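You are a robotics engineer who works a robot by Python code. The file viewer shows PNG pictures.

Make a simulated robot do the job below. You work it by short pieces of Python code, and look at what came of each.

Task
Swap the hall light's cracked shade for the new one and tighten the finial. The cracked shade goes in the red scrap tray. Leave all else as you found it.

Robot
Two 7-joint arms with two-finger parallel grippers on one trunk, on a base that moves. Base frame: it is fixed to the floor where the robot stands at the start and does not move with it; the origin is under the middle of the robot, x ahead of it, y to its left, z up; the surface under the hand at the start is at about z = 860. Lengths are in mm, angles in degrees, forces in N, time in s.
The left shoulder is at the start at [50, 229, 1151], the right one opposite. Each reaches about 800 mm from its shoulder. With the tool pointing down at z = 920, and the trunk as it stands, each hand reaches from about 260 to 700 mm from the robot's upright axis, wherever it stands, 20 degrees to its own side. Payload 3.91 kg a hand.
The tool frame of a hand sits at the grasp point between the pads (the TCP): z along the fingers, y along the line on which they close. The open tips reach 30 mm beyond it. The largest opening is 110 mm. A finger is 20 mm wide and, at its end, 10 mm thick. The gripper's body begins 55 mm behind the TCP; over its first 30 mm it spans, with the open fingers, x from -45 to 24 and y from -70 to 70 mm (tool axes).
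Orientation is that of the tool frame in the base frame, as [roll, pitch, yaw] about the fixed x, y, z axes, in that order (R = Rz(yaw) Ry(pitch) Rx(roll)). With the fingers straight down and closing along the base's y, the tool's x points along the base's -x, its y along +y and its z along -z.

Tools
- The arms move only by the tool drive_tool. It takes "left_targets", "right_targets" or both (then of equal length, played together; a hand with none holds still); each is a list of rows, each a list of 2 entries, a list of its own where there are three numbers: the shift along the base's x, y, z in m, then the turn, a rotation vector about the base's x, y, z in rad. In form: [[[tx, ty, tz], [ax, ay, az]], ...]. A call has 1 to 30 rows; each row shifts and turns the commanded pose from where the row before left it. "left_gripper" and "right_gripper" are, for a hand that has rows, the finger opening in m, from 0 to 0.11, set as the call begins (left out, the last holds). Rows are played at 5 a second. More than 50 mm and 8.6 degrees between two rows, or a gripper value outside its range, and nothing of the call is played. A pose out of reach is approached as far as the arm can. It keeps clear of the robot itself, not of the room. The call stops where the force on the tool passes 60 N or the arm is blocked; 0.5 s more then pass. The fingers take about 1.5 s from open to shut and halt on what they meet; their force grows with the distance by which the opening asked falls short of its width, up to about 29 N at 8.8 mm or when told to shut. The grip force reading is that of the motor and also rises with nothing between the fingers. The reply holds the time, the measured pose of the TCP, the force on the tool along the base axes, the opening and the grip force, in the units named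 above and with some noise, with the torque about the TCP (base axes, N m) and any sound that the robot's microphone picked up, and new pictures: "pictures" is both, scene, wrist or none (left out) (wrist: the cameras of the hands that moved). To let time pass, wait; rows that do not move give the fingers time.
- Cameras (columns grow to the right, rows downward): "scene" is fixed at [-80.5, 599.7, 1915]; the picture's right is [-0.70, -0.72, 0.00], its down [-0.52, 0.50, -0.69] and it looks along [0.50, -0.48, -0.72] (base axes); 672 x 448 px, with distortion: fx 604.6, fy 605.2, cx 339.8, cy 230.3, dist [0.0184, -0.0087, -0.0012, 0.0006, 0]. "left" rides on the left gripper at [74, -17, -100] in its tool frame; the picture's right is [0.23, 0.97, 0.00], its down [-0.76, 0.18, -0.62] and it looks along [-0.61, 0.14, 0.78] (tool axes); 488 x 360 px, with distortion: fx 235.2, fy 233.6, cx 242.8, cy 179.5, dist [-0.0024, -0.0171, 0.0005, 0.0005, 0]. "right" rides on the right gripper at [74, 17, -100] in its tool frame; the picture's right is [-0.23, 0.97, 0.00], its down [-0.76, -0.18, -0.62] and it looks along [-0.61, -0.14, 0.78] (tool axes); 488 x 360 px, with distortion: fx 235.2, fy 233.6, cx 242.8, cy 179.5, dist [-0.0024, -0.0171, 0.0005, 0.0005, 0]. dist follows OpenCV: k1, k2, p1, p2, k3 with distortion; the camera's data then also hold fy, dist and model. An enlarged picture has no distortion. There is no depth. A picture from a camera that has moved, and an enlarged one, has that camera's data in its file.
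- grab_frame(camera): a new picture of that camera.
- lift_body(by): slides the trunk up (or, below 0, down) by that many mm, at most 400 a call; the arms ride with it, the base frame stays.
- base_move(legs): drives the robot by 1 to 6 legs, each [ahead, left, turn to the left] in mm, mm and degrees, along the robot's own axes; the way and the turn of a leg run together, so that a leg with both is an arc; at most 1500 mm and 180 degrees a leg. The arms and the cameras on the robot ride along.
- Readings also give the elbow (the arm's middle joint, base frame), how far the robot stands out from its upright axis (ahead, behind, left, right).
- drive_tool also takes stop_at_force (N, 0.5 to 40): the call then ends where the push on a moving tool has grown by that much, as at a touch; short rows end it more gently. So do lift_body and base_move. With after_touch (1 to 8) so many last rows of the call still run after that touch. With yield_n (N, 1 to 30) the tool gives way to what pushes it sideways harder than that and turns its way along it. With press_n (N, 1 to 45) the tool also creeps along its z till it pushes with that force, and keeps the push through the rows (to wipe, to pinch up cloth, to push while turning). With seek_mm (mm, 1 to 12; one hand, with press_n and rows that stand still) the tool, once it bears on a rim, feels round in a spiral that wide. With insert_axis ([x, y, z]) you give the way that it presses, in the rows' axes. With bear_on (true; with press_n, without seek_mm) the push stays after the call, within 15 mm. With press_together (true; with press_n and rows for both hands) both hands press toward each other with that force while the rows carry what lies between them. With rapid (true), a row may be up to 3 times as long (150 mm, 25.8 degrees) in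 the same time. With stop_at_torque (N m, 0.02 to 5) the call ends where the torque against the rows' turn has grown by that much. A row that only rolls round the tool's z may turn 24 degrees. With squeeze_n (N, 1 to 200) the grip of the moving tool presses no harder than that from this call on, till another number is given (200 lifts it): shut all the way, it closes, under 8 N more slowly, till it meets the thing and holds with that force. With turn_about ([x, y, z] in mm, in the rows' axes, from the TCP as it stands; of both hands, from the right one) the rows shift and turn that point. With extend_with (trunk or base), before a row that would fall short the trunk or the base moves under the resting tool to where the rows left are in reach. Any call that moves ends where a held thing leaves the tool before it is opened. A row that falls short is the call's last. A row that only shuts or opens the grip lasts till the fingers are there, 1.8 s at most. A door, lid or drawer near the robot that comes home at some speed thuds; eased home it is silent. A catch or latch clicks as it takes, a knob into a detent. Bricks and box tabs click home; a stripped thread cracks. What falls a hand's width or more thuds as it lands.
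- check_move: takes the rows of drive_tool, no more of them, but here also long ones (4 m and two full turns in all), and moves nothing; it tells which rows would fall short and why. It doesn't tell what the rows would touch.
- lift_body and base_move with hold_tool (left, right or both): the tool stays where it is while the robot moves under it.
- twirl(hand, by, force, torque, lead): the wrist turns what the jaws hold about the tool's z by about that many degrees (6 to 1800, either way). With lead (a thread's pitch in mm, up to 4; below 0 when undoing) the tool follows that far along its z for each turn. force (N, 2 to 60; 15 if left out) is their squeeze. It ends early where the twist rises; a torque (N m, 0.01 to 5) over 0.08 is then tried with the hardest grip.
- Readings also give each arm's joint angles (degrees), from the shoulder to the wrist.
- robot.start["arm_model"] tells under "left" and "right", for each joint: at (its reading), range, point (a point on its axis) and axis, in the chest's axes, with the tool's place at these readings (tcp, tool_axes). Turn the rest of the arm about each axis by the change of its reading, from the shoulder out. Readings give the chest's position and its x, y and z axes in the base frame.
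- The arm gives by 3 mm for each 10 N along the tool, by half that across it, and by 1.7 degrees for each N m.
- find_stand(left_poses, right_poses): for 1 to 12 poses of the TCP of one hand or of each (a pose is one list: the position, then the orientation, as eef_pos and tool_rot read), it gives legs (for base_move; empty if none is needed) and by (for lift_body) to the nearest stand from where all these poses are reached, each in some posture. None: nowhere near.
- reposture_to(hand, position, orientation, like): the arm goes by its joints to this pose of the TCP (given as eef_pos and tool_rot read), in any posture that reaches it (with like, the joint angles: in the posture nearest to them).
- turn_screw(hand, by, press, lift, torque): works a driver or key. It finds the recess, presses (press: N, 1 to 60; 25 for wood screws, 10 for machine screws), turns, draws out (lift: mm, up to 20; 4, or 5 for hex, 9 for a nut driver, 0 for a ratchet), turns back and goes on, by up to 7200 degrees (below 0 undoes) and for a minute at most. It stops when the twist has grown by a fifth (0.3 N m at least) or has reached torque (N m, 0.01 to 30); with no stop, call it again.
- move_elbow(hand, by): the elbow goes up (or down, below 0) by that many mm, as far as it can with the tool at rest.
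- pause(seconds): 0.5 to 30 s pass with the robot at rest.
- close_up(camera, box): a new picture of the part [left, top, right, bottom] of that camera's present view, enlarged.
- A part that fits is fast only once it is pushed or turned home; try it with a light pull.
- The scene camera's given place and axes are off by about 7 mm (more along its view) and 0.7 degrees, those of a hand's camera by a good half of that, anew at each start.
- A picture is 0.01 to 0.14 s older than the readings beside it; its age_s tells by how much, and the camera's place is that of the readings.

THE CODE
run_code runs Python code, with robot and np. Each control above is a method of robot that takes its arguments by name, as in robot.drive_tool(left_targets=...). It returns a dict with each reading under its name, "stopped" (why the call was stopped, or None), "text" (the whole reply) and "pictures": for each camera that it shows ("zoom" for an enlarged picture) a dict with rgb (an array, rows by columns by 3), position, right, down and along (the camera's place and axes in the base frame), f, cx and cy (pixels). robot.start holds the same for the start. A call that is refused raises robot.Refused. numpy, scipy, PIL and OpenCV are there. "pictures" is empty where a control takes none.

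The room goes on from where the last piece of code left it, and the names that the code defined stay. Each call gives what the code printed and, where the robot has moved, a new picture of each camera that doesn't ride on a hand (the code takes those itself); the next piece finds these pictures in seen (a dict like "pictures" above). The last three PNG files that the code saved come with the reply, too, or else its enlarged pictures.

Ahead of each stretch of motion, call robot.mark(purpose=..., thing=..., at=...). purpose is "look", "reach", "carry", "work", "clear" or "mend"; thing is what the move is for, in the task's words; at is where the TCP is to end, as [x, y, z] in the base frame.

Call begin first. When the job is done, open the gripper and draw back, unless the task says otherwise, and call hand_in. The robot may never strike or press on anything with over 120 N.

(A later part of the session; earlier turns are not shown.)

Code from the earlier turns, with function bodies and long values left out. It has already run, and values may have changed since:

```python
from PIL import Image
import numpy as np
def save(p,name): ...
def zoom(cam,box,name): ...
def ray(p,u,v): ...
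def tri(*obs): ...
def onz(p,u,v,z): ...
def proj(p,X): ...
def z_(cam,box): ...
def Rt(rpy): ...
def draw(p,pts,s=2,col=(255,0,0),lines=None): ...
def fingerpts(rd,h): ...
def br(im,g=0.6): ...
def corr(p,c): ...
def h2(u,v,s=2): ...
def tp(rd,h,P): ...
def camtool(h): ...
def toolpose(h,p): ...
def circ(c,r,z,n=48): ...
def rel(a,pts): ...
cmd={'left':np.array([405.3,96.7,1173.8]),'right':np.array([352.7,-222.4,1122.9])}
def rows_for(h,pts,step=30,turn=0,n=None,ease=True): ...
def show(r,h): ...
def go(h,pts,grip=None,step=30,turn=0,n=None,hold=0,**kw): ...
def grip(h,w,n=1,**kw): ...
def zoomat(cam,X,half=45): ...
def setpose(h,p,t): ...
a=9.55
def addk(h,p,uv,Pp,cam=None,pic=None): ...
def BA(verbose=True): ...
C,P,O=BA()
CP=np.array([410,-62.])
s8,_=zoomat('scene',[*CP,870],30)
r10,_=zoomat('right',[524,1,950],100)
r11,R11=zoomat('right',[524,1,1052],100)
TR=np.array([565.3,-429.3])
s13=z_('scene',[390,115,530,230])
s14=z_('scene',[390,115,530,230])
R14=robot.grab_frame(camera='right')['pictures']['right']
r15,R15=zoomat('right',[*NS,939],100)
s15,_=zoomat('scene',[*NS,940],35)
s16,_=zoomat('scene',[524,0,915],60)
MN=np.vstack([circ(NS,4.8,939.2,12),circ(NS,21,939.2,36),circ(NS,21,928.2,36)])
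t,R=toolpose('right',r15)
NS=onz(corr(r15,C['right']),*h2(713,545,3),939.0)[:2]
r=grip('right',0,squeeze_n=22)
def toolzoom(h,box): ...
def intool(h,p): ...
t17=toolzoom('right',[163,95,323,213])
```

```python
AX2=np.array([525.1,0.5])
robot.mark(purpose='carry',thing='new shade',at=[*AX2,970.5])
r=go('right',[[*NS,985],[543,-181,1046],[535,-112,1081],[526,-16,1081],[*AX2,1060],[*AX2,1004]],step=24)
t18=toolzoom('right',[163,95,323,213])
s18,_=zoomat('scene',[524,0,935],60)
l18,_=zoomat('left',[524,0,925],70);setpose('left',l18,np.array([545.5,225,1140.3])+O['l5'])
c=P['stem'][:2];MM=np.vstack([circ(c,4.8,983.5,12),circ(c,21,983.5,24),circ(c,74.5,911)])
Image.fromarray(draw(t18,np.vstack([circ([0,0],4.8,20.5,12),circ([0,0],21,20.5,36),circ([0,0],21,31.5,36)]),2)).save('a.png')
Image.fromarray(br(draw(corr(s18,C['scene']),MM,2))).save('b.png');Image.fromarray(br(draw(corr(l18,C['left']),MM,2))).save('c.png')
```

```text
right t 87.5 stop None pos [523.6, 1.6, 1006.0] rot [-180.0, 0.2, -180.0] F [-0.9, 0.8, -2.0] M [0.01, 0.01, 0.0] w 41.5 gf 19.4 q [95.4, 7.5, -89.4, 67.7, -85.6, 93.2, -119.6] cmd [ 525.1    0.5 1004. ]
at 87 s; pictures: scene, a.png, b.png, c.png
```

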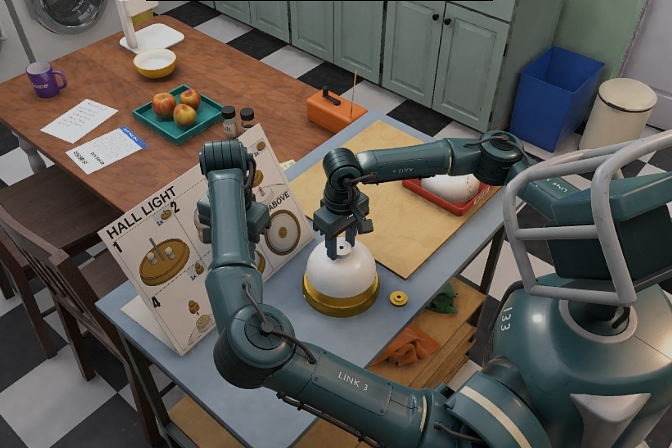

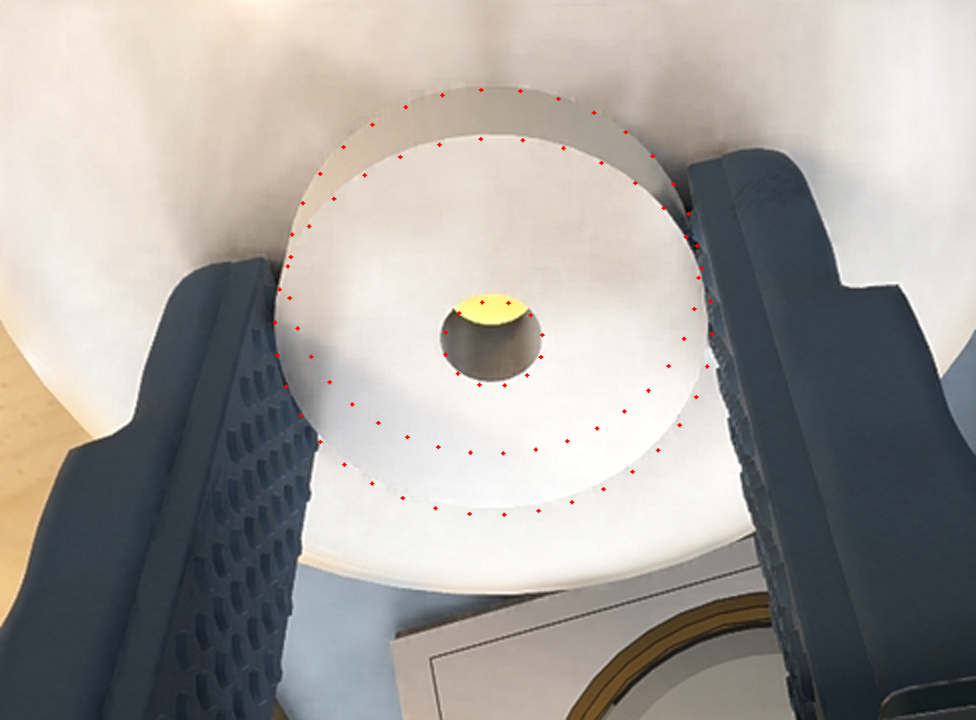

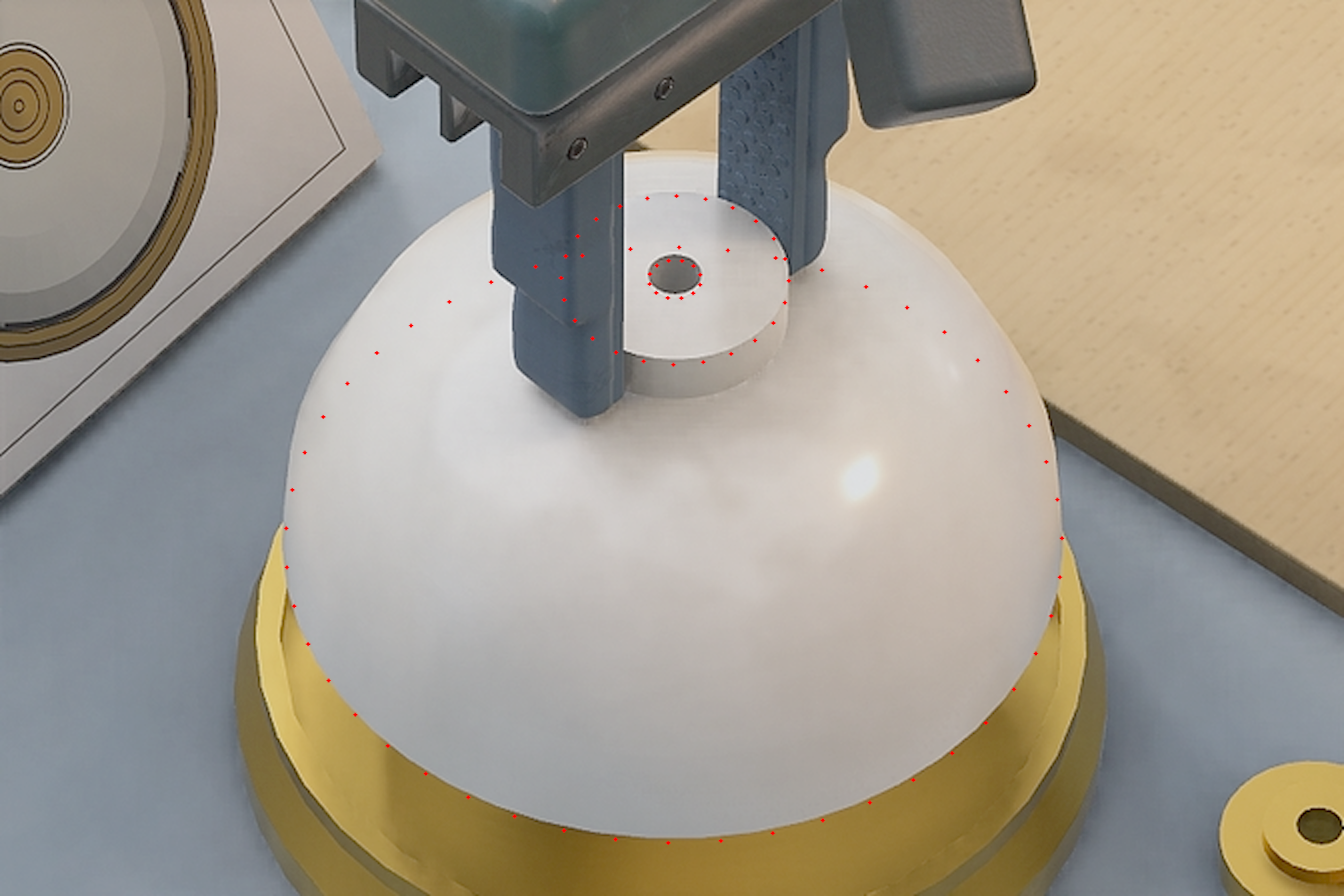

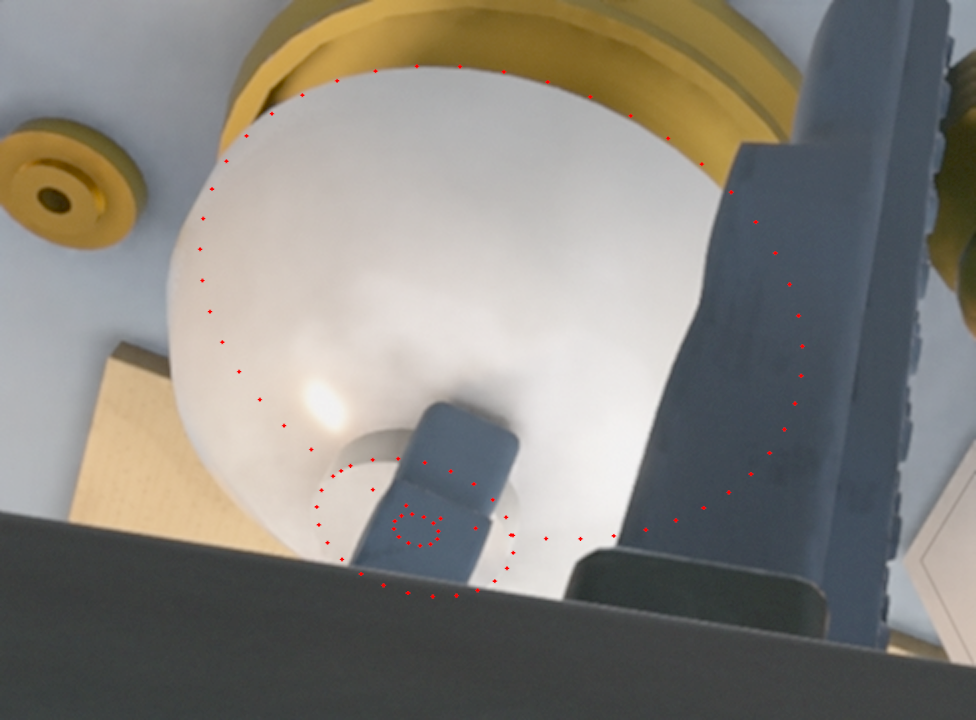

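```python
r=go('right',[[*AX2,967.5]],n=16,stop_at_force=5)
t19=toolzoom('right',[133,75,353,237])
s19,_=zoomat('scene',[524,0,915],60)
MM=np.vstack([circ(c,4.8,950.2,12),circ(c,21,950.2,24)])
Image.fromarray(draw(t19,None,2)).save('a.png')
Image.fromarray(br(draw(corr(s19,C['scene']),MM,2))).save('b.png')
```

```text
right t 91.5 stop stopped in row 16 (right hand): the force on the tool changed by as much as was asked; the commanded pose now lies on the row's line, as far along as the tool got pos [524.6, 0.7, 971.5] rot [-180.0, 0.2, -180.0] F [-0.7, 1.2, -1.8] M [0.0, 0.01, 0.0] w 41.5 gf 19.1 q [92.3, 7.7, -91.0, 68.4, -87.7, 90.1, -119.4] cmd [524.6   0.7 971.5]
clock: 91.5
left_eef_pos: [545.1, 224.7, 1139.5]
left_tool_rot: [-179.6, 0.1, 110.6]
left_contact_force: [-1.0, -0.6, -0.9]
left_moment: [-0.01, -0.01, -0.02]
left_grip_width: 22.8
left_finger_force: 28.2
left_joint angles: [118.4, 32.2, -105.1, 68.1, -67.8, 99.7, 145.1]
left_elbow: [292.9, 378.8, 1273.0]
right_eef_pos: [524.6, 0.7, 971.5]
right_tool_rot: [-180.0, 0.2, -180.0]
right_contact_force: [-0.7, 1.2, -1.8]
right_moment: [0.0, 0.01, 0.0]
right_grip_width: 41.5
right_finger_force: 19.1
right_joint angles: [92.3, 7.7, -91.0, 68.4, -87.7, 90.1, -119.4]
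right_elbow: [357.5, -250.9, 1159.9]
right joints allow a turn about the tool's z of: [290.0, -50.0]
trunk travel left (down, up): [-368.0, 135.0]
robot x, y, heading: [-2.6, -0.5, 0.1]
stands out: [606.0, 295.0, 447.0, 312.0]
chest position: [0.0, 0.1, 1148.5]
chest axes: [[1.0, 0.0, -0.0002], [0.0, 1.0, 0.0], [0.0002, 0.0, 1.0]]
stopped in row 16 (right hand): the force on the tool changed by as much as was asked; the commanded pose now lies on the row's line, as far along as the tool got
at 91 s; pictures: scene, a.png, b.png
```

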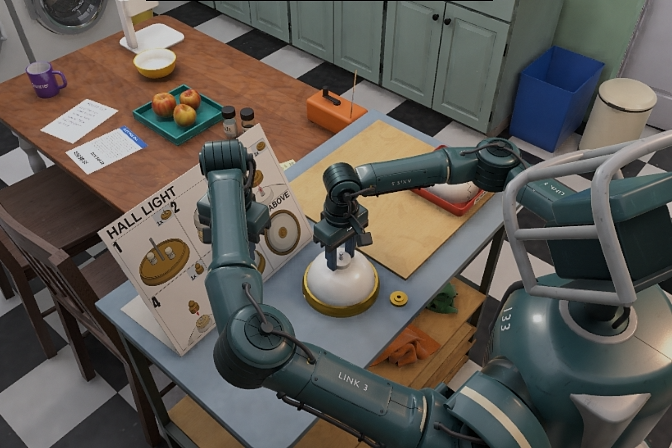

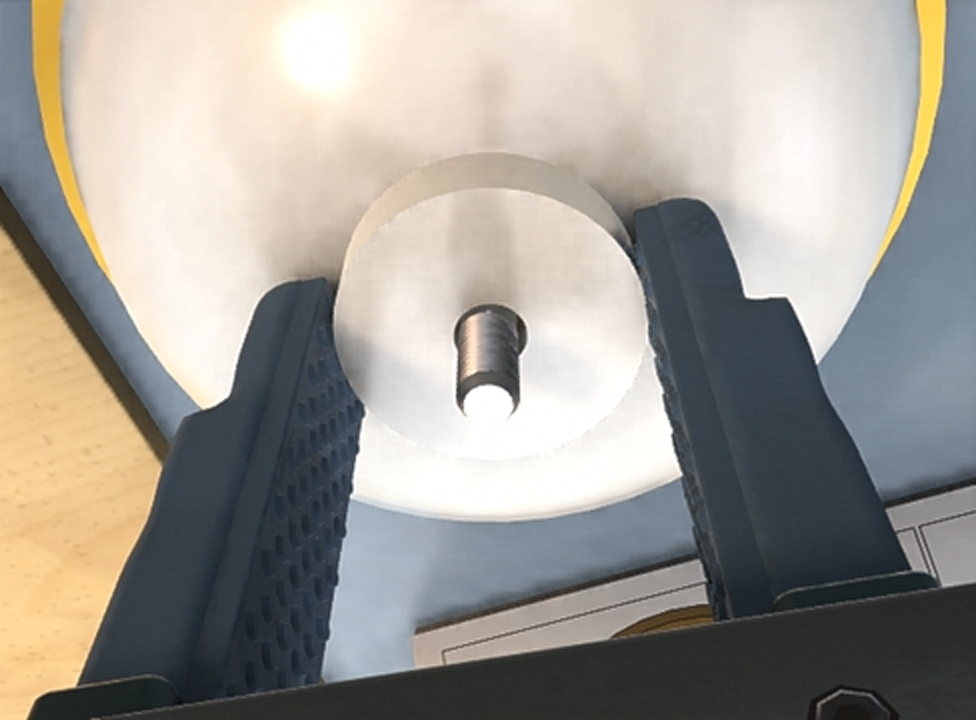

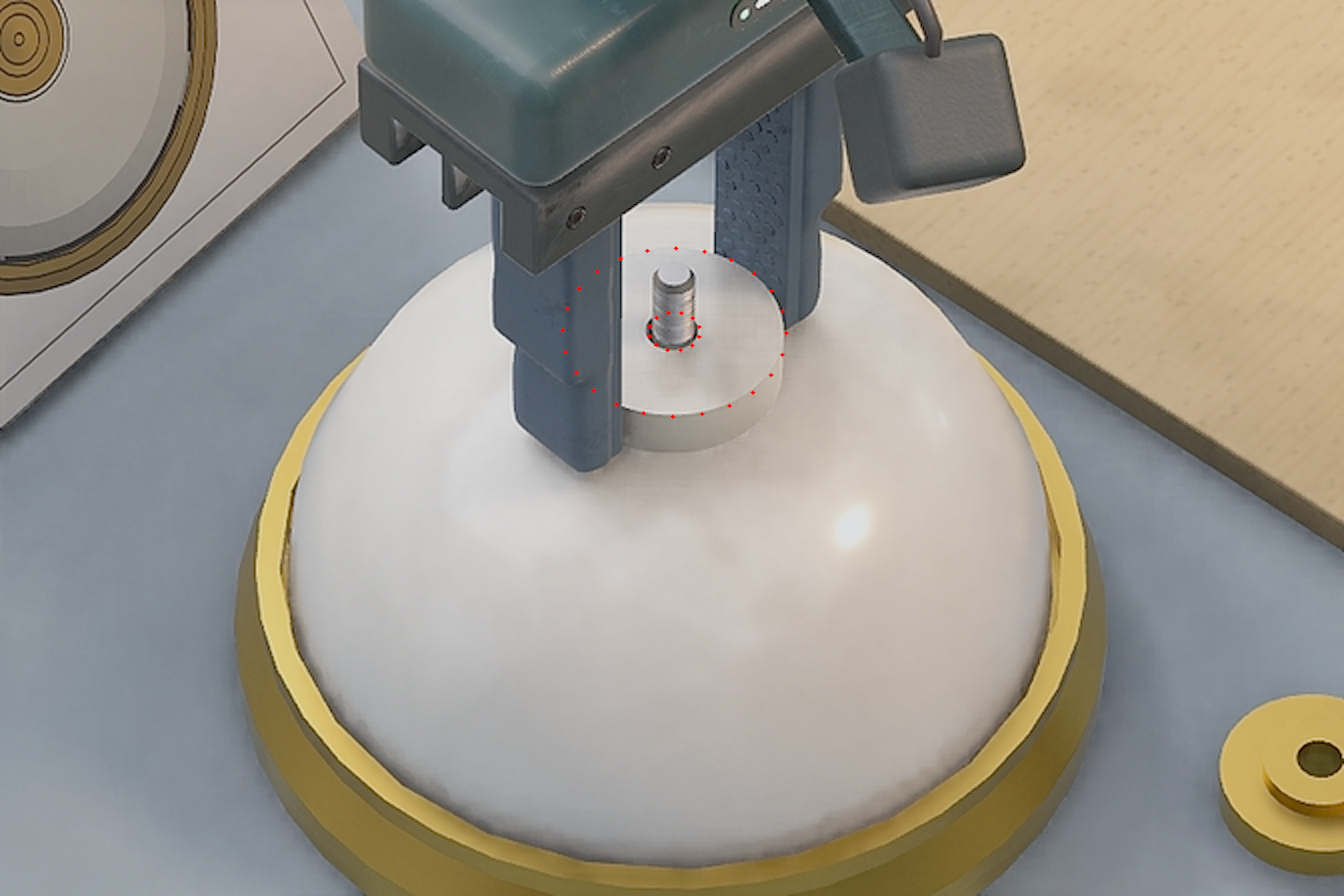

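```python
print(onz(corr(s19,C['scene']),*h2(1319,759),872), 'stem in tool',onz(t19,*h2(488,404),5))
cmd['right']=np.array([*AX2,970.8])
robot.mark(purpose='clear',thing='new shade',at=[*AX2,971])
r=grip('right',54)
robot.mark(purpose='reach',thing='cap under the finial',at=[*CP,891.5])
r=go('right',[[*AX2,990],[512,-6,1008],[465,-32,1002],[418,-58,962],[*CP,915],[*CP,891.5]],step=26)
t20=toolzoom('right',[163,95,323,213])
s20,_=zoomat('scene',[*CP,870],30)
s21,_=zoomat('scene',[524,1,950],35)
MC=np.vstack([circ([0,0],4.5,19.5,12),circ([0,0],11,19.5,24),circ([0,0],19,23.5,36),circ([0,0],19,31.5,36)])
Image.fromarray(draw(t20,MC,2)).save('a.png');Image.fromarray(br(np.hstack([s8['rgb'],s20['rgb']]))).save('b.png');Image.fromarray(br(draw(corr(s21,C['scene']),MM,2))).save('c.png')
```

```text
[408.9 -60.3 872. ] stem in tool [ 0.7 -0.4  5. ]
right t 92.1 stop None pos [524.1, 0.9, 971.7] rot [179.9, 0.2, -180.0] F [0.1, 0.0, 0.1] M [0.0, 0.01, -0.01] w 53.3 gf 0.1 q [92.3, 7.8, -91.0, 68.5, -87.7, 90.1, -119.3] cmd [525.1   0.5 970.8]
right t 95.1 stop None pos [409.0, -61.3, 893.7] rot [-180.0, 0.2, -180.0] F [-1.0, 0.1, -0.5] M [-0.02, -0.02, 0.01] w 53.3 gf 0.0 q [84.8, 26.7, -95.9, 105.6, -96.8, 83.3, -100.5] cmd [410.  -62.  891.5]
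at 95 s; pictures: scene, a.png, b.png, c.png
```

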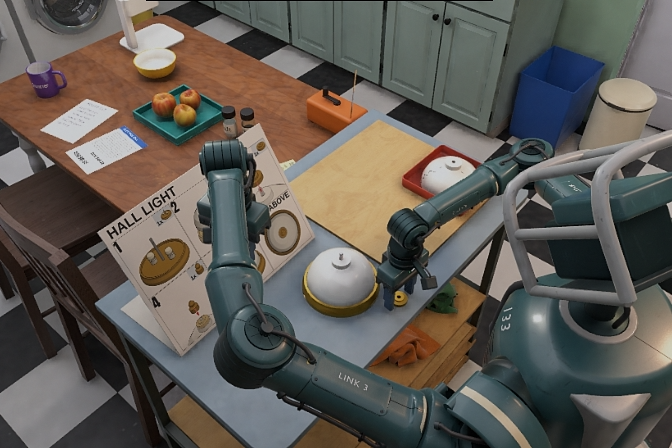

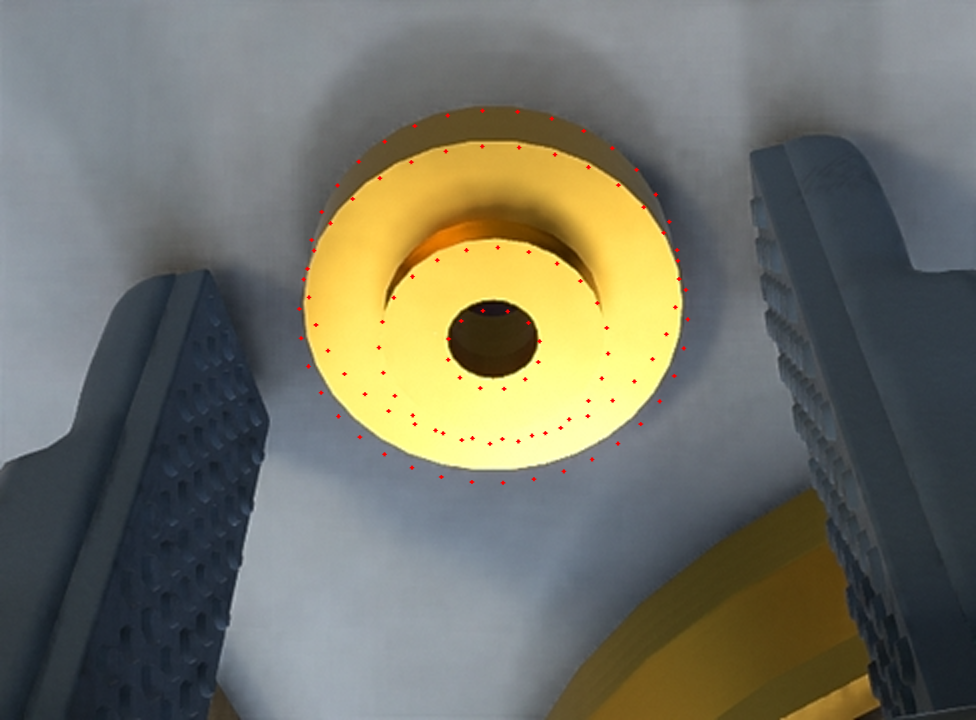

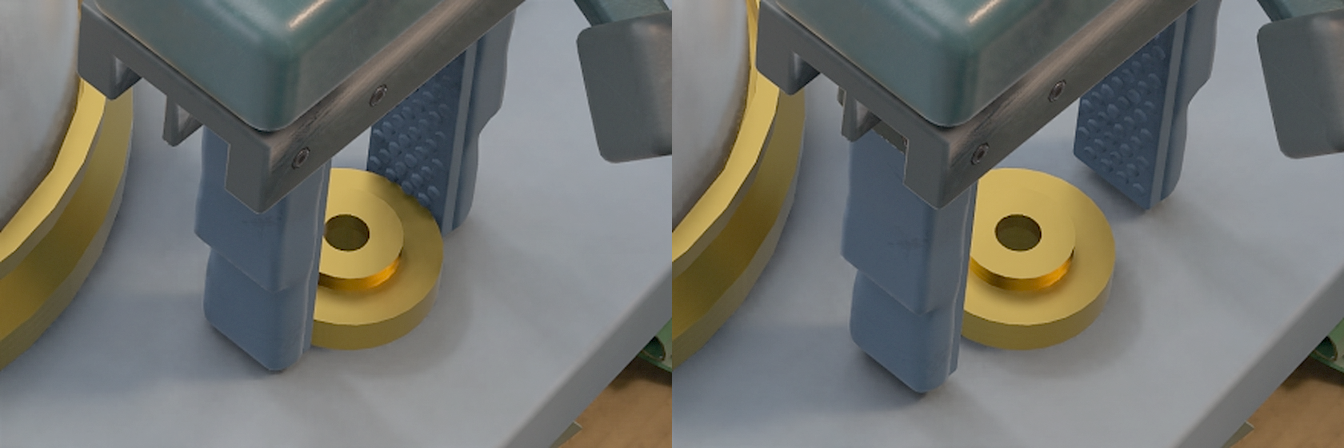

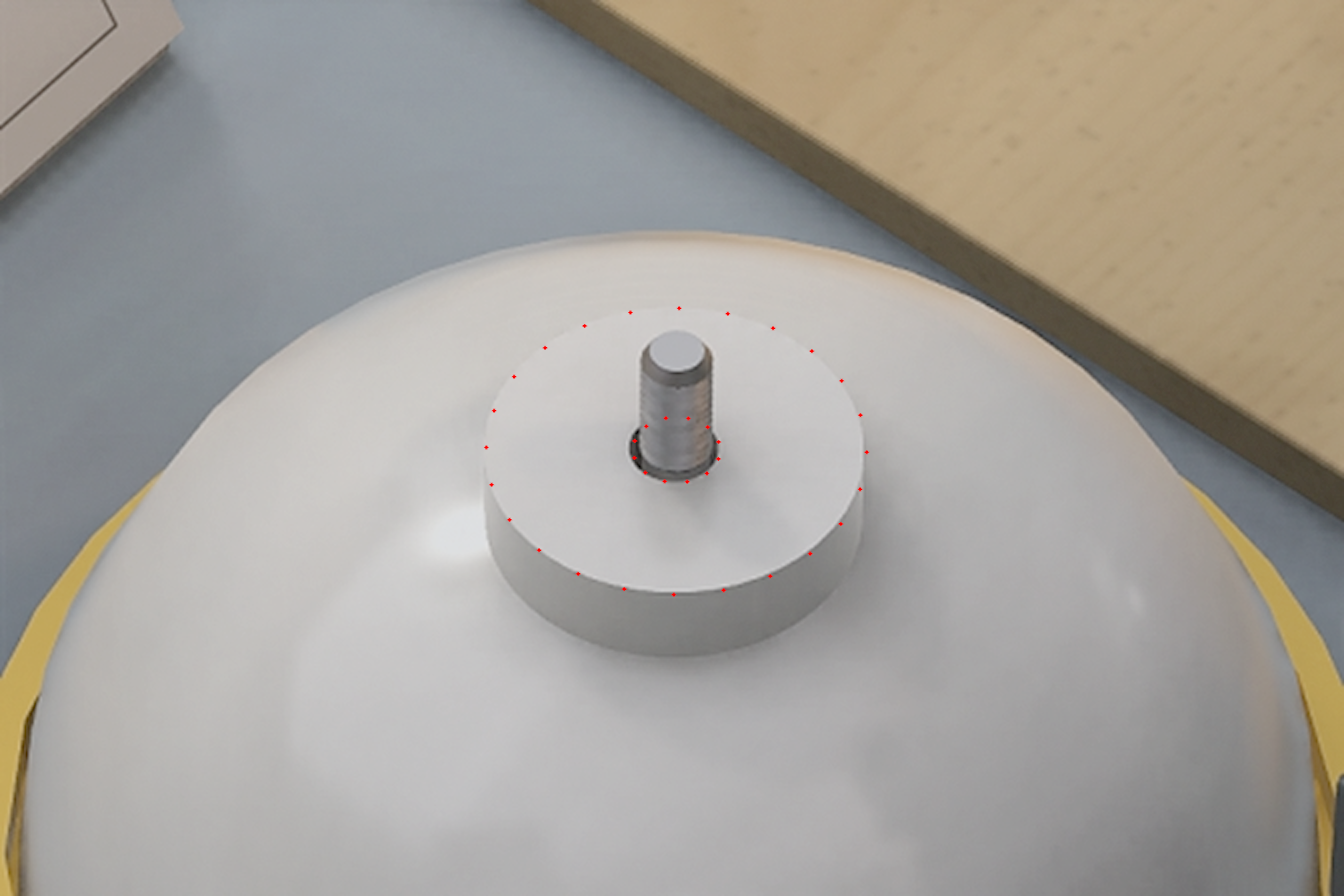

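```python
r=grip('right',0,squeeze_n=20)
AX3=np.array([525.0,0.1])
robot.mark(purpose='carry',thing='cap under the finial',at=[*AX3,982])
if r['right_grip_width']>32:
    r=go('right',[[*CP,912],[418,-58,968],[462,-32,1011],[510,-7,1019],[*AX3,1002]],step=24)
t22=toolzoom('right',[163,95,323,213])
s22,_=zoomat('scene',[524,1,965],35)
MM=np.vstack([circ(c,4.5,982,12),circ(c,19,978,24),circ(c,19,970,24)])
MC=np.vstack([circ([0,0],4.5,20.5,12),circ([0,0],19,24.5,36),circ([0,0],19,32.5,36),circ([0,0],21,52.4,36),circ([0,0],21,63.4,36)])
Image.fromarray(draw(t22,MC,3)).save('a.png');Image.fromarray(br(draw(corr(s22,C['scene']),MM,2))).save('b.png')
```

```text
right t 96.3 stop None pos [409.0, -61.2, 893.8] rot [-180.0, 0.2, -180.0] F [-0.3, -0.1, 0.4] M [0.02, -0.01, 0.02] w 35.4 gf 18.8 q [84.8, 26.7, -95.9, 105.6, -96.8, 83.3, -100.5] cmd [410.  -62.  891.5]
right t 99.3 stop None pos [525.3, 0.5, 1001.4] rot [-180.0, 0.2, -180.0] F [-0.3, -0.3, -0.1] M [0.02, 0.0, -0.02] w 35.4 gf 18.2 q [94.7, 7.5, -89.2, 67.5, -86.3, 93.1, -119.8] cmd [ 525.     0.1 1002. ]
at 99 s; pictures: scene, a.png, b.png
```

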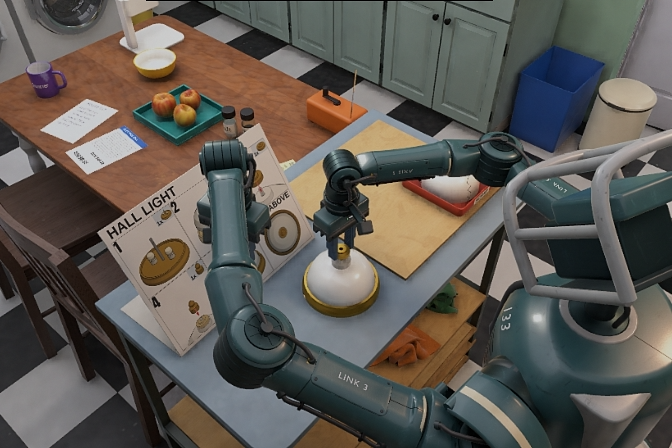

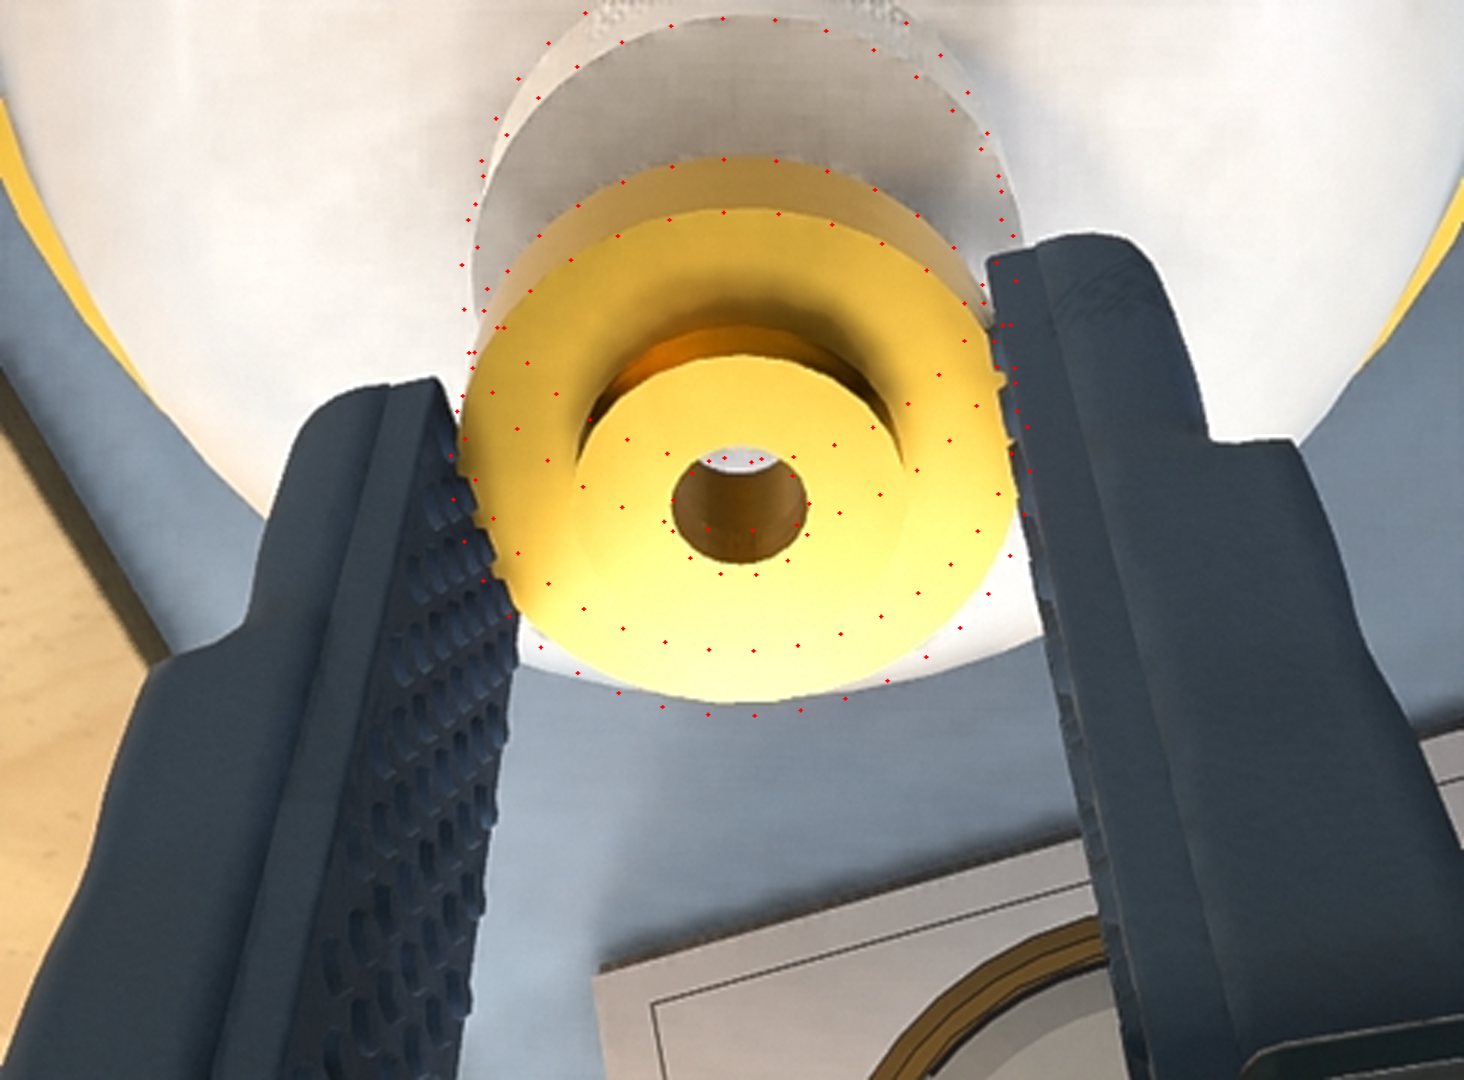

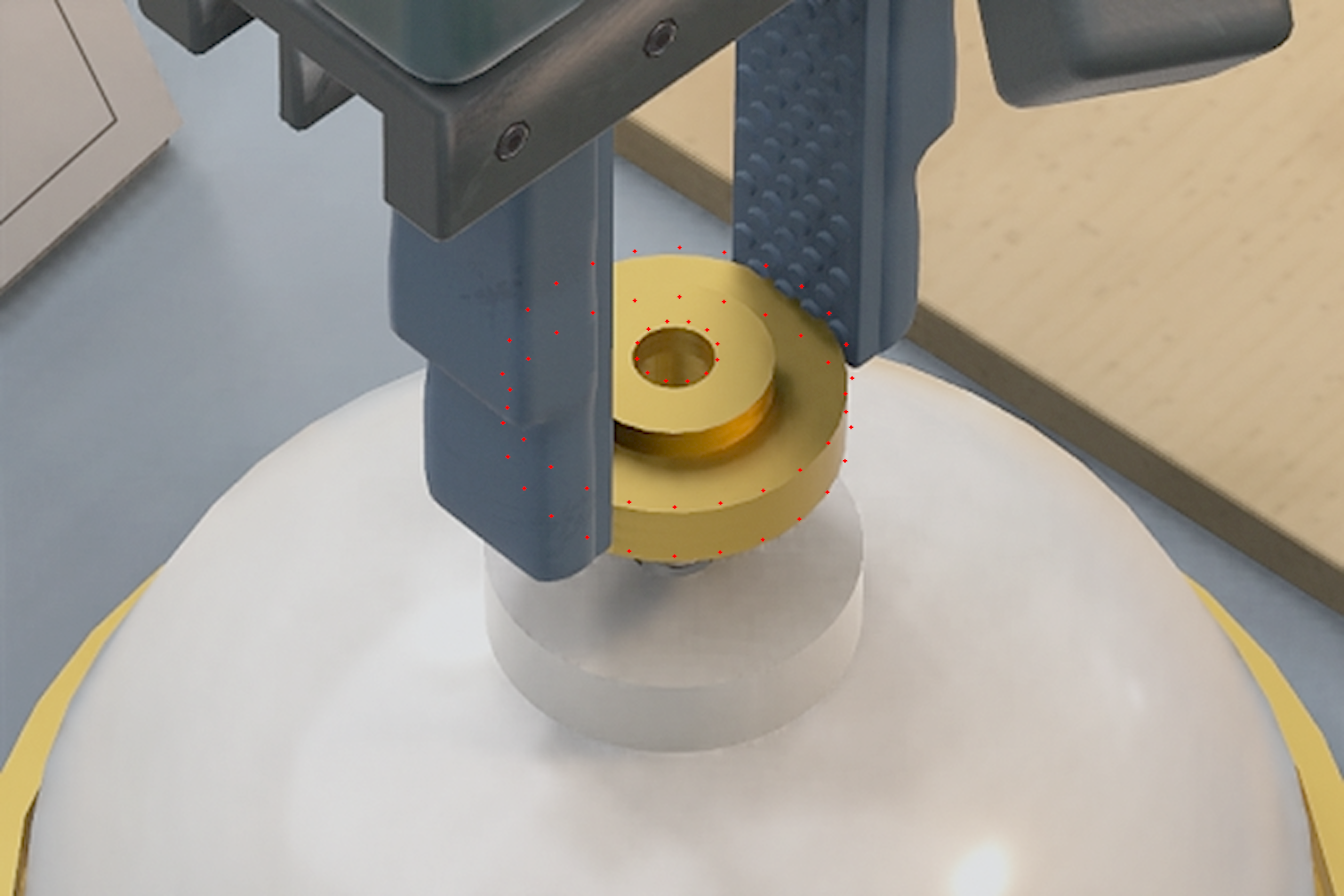

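```python
r=go('right',[[*AX3,980]],n=12,stop_at_force=4)
t23=toolzoom('right',[163,95,323,213])
s23,_=zoomat('scene',[524,1,960],35)
MM=np.vstack([circ(c,4.5,962.2,12),circ(c,19,958.2,24),circ(c,19,950.2,24)])
Image.fromarray(draw(t23,None,2)).save('a.png');Image.fromarray(br(draw(corr(s23,C['scene']),MM,2))).save('b.png')
```

```text
right t 102.1 stop stopped in row 11 (right hand): the force on the tool changed by as much as was asked; the commanded pose now lies on the row's line, as far along as the tool got pos [524.3, 1.6, 985.8] rot [-180.0, 0.2, -180.0] F [-0.4, -0.7, 0.8] M [-0.01, 0.0, 0.0] w 34.7 gf 16.1 q [93.2, 7.7, -90.0, 68.1, -87.3, 91.5, -119.5] cmd [524.3   1.6 985.8]
clock: 102.1
left_eef_pos: [544.9, 224.7, 1139.6]
left_tool_rot: [-179.6, 0.1, 110.6]
left_contact_force: [0.5, 0.0, 0.5]
left_moment: [-0.04, 0.01, -0.02]
left_grip_width: 22.8
left_finger_force: 28.7
left_joint angles: [118.3, 32.2, -105.1, 68.2, -67.8, 99.6, 145.2]
left_elbow: [292.9, 378.8, 1273.0]
right_eef_pos: [524.3, 1.6, 985.8]
right_tool_rot: [-180.0, 0.2, -180.0]
right_contact_force: [-0.4, -0.7, 0.8]
right_moment: [-0.01, 0.0, 0.0]
right_grip_width: 34.7
right_finger_force: 16.1
right_joint angles: [93.2, 7.7, -90.0, 68.1, -87.3, 91.5, -119.5]
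right_elbow: [358.8, -251.0, 1166.5]
right joints allow a turn about the tool's z of: [290.0, -50.0]
trunk travel left (down, up): [-369.0, 134.0]
robot x, y, heading: [-2.6, -0.5, 0.1]
stands out: [606.0, 295.0, 447.0, 311.0]
chest position: [-0.4, -0.2, 1148.4]
chest axes: [[1.0, 0.0, 0.0], [0.0, 1.0, 0.0], [0.0, 0.0, 1.0]]
stopped in row 11 (right hand): the force on the tool changed by as much as was asked; the commanded pose now lies on the row's line, as far along as the tool got
at 102 s; pictures: scene, a.png, b.png
```

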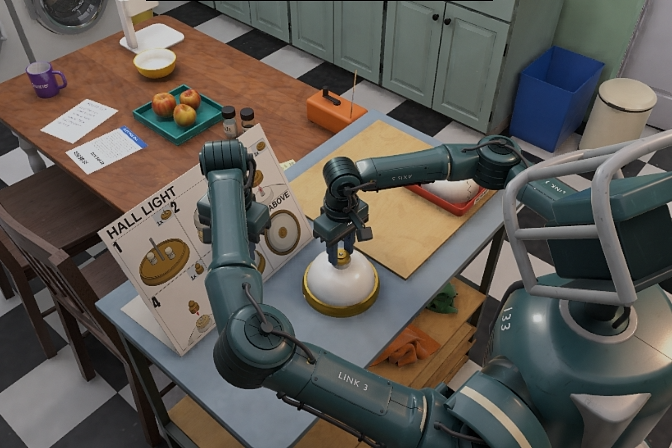

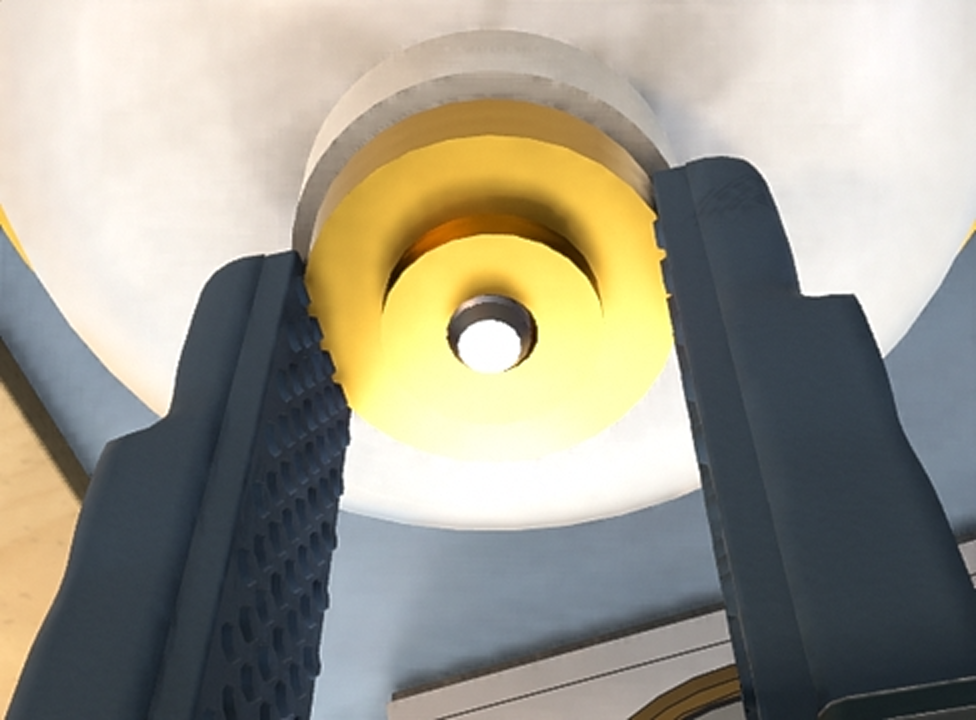

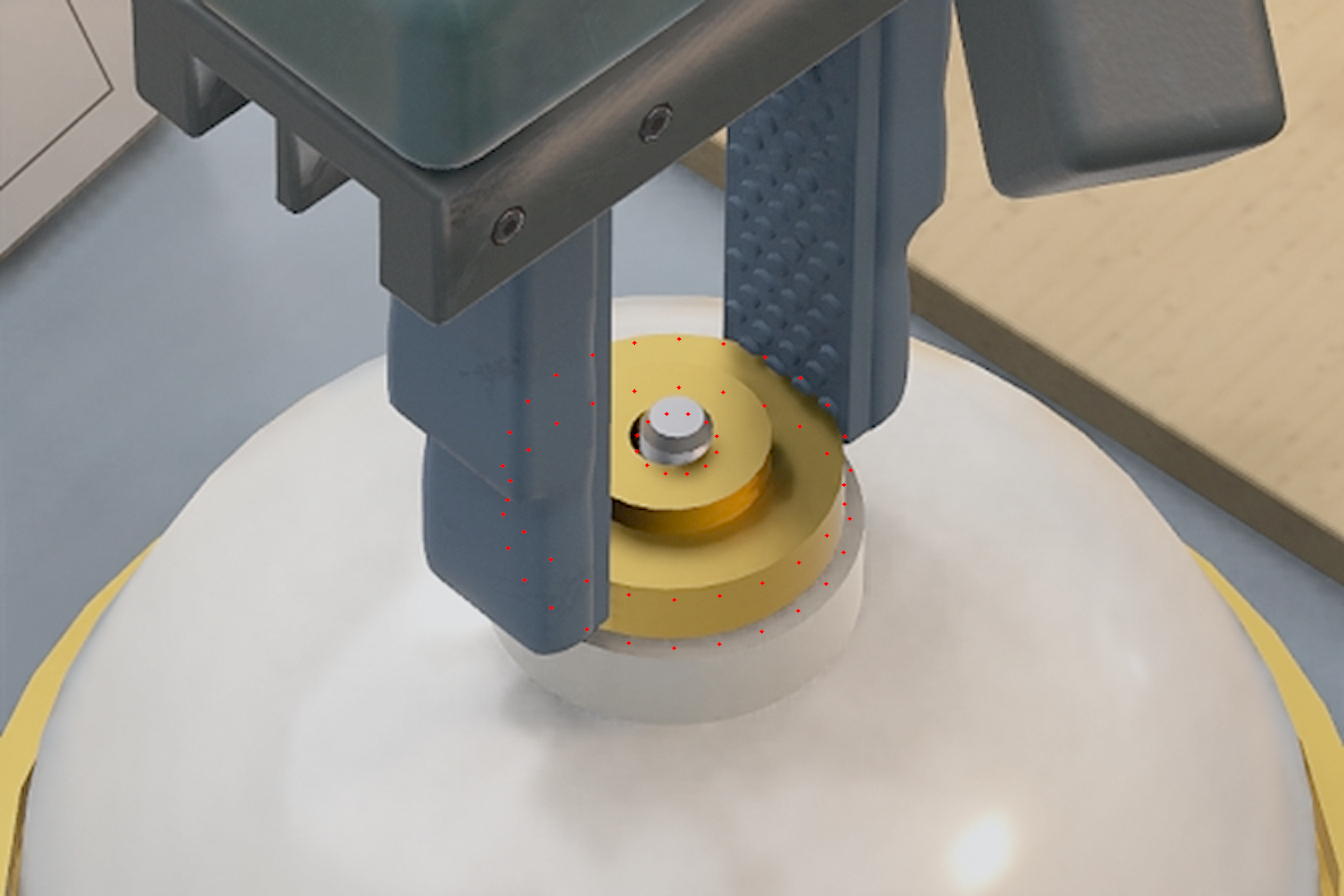

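```python
cmd['right']=np.array([*AX3,984.2])
robot.mark(purpose='clear',thing='cap under the finial',at=[410,-220,1120])
r=grip('right',54)
s24,_=zoomat('scene',[524,1,960],35)
Image.fromarray(br(draw(corr(s24,C['scene']),MM,2))).save('b.png')
```

```text
right t 102.9 stop None pos [524.3, 1.7, 985.7] rot [-180.0, 0.2, -180.0] F [-0.8, 0.2, -0.3] M [0.0, -0.04, 0.04] w 53.4 gf 0.1 q [93.2, 7.6, -90.0, 68.1, -87.3, 91.5, -119.5] cmd [525.    0.1 984.2]
at 103 s; pictures: scene, b.png
```

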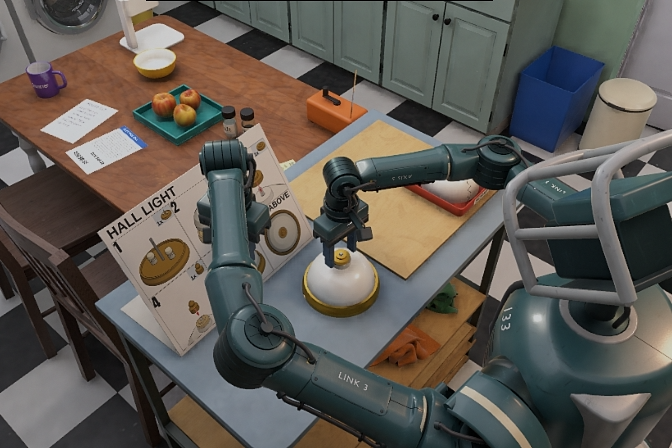

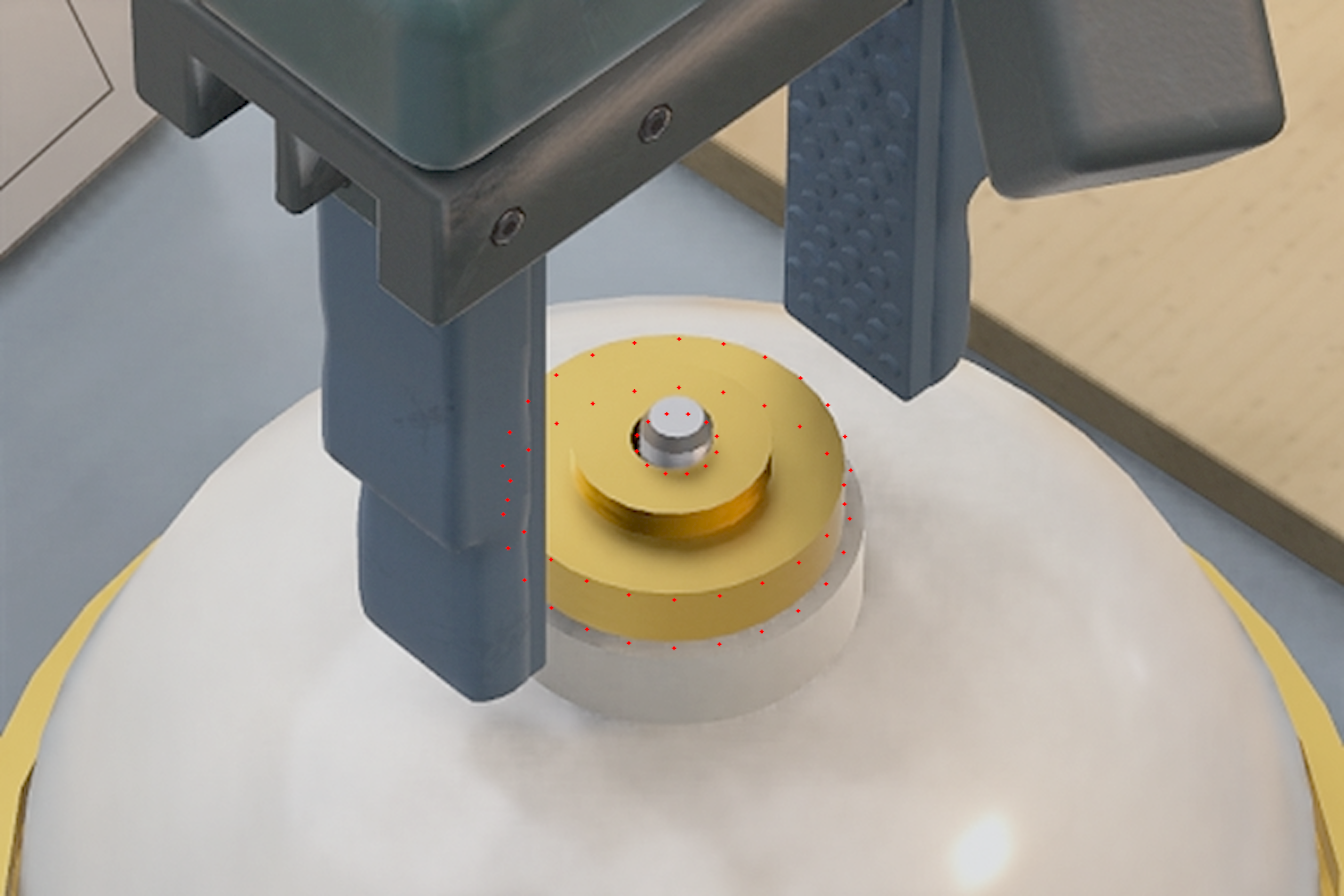

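```python
r=go('right',[[*AX3,1003],[515,-20,1035],[410,-220,1120]],step=32)
robot.mark(purpose='carry',thing='finial',at=[524.3,0.2,993])
r=go('left',[[528,40,1062],[524.3,1.5,1025],[524.3,0.1,1000]],step=30)
t25=toolzoom('left',[163,80,323,198])
s25,_=zoomat('scene',[524,1,970],30)
r25,_=zoomat('right',[524,1,968],40)
MF=np.vstack([circ([0,0],2,-3.5,8),circ([0,0],12.2,16.1,24),circ([0,0],12.2,28.1,24),circ([0,0],11,37.8,24),circ([0,0],19,41.8,36),circ([0,0],21,49.8,36)])
Image.fromarray(br(draw(t25,MF,3))).save('a.png');Image.fromarray(br(draw(corr(s25,C['scene']),np.array([P['stem'],[*c,1003.5]]),2))).save('b.png');Image.fromarray(br(draw(r25,None,2))).save('c.png')
```

```text
right t 106.0 stop None pos [409.3, -219.9, 1122.0] rot [179.9, 0.2, -179.9] F [0.8, 0.1, 0.7] M [0.01, -0.01, -0.03] w 53.4 gf 0.1 q [112.5, 51.2, -87.6, 107.2, -70.2, 104.4, -121.2] cmd [ 410. -220. 1120.]
left t 108.9 stop None pos [522.8, -0.9, 999.3] rot [-179.6, 0.1, 110.5] F [0.7, -0.2, 0.2] M [0.01, 0.0, 0.01] w 22.8 gf 28.5 q [104.7, 6.4, -106.1, 68.0, -70.6, 82.5, 168.7] cmd [ 524.3    0.1 1000. ]
at 109 s; pictures: scene, a.png, b.png, c.png
```

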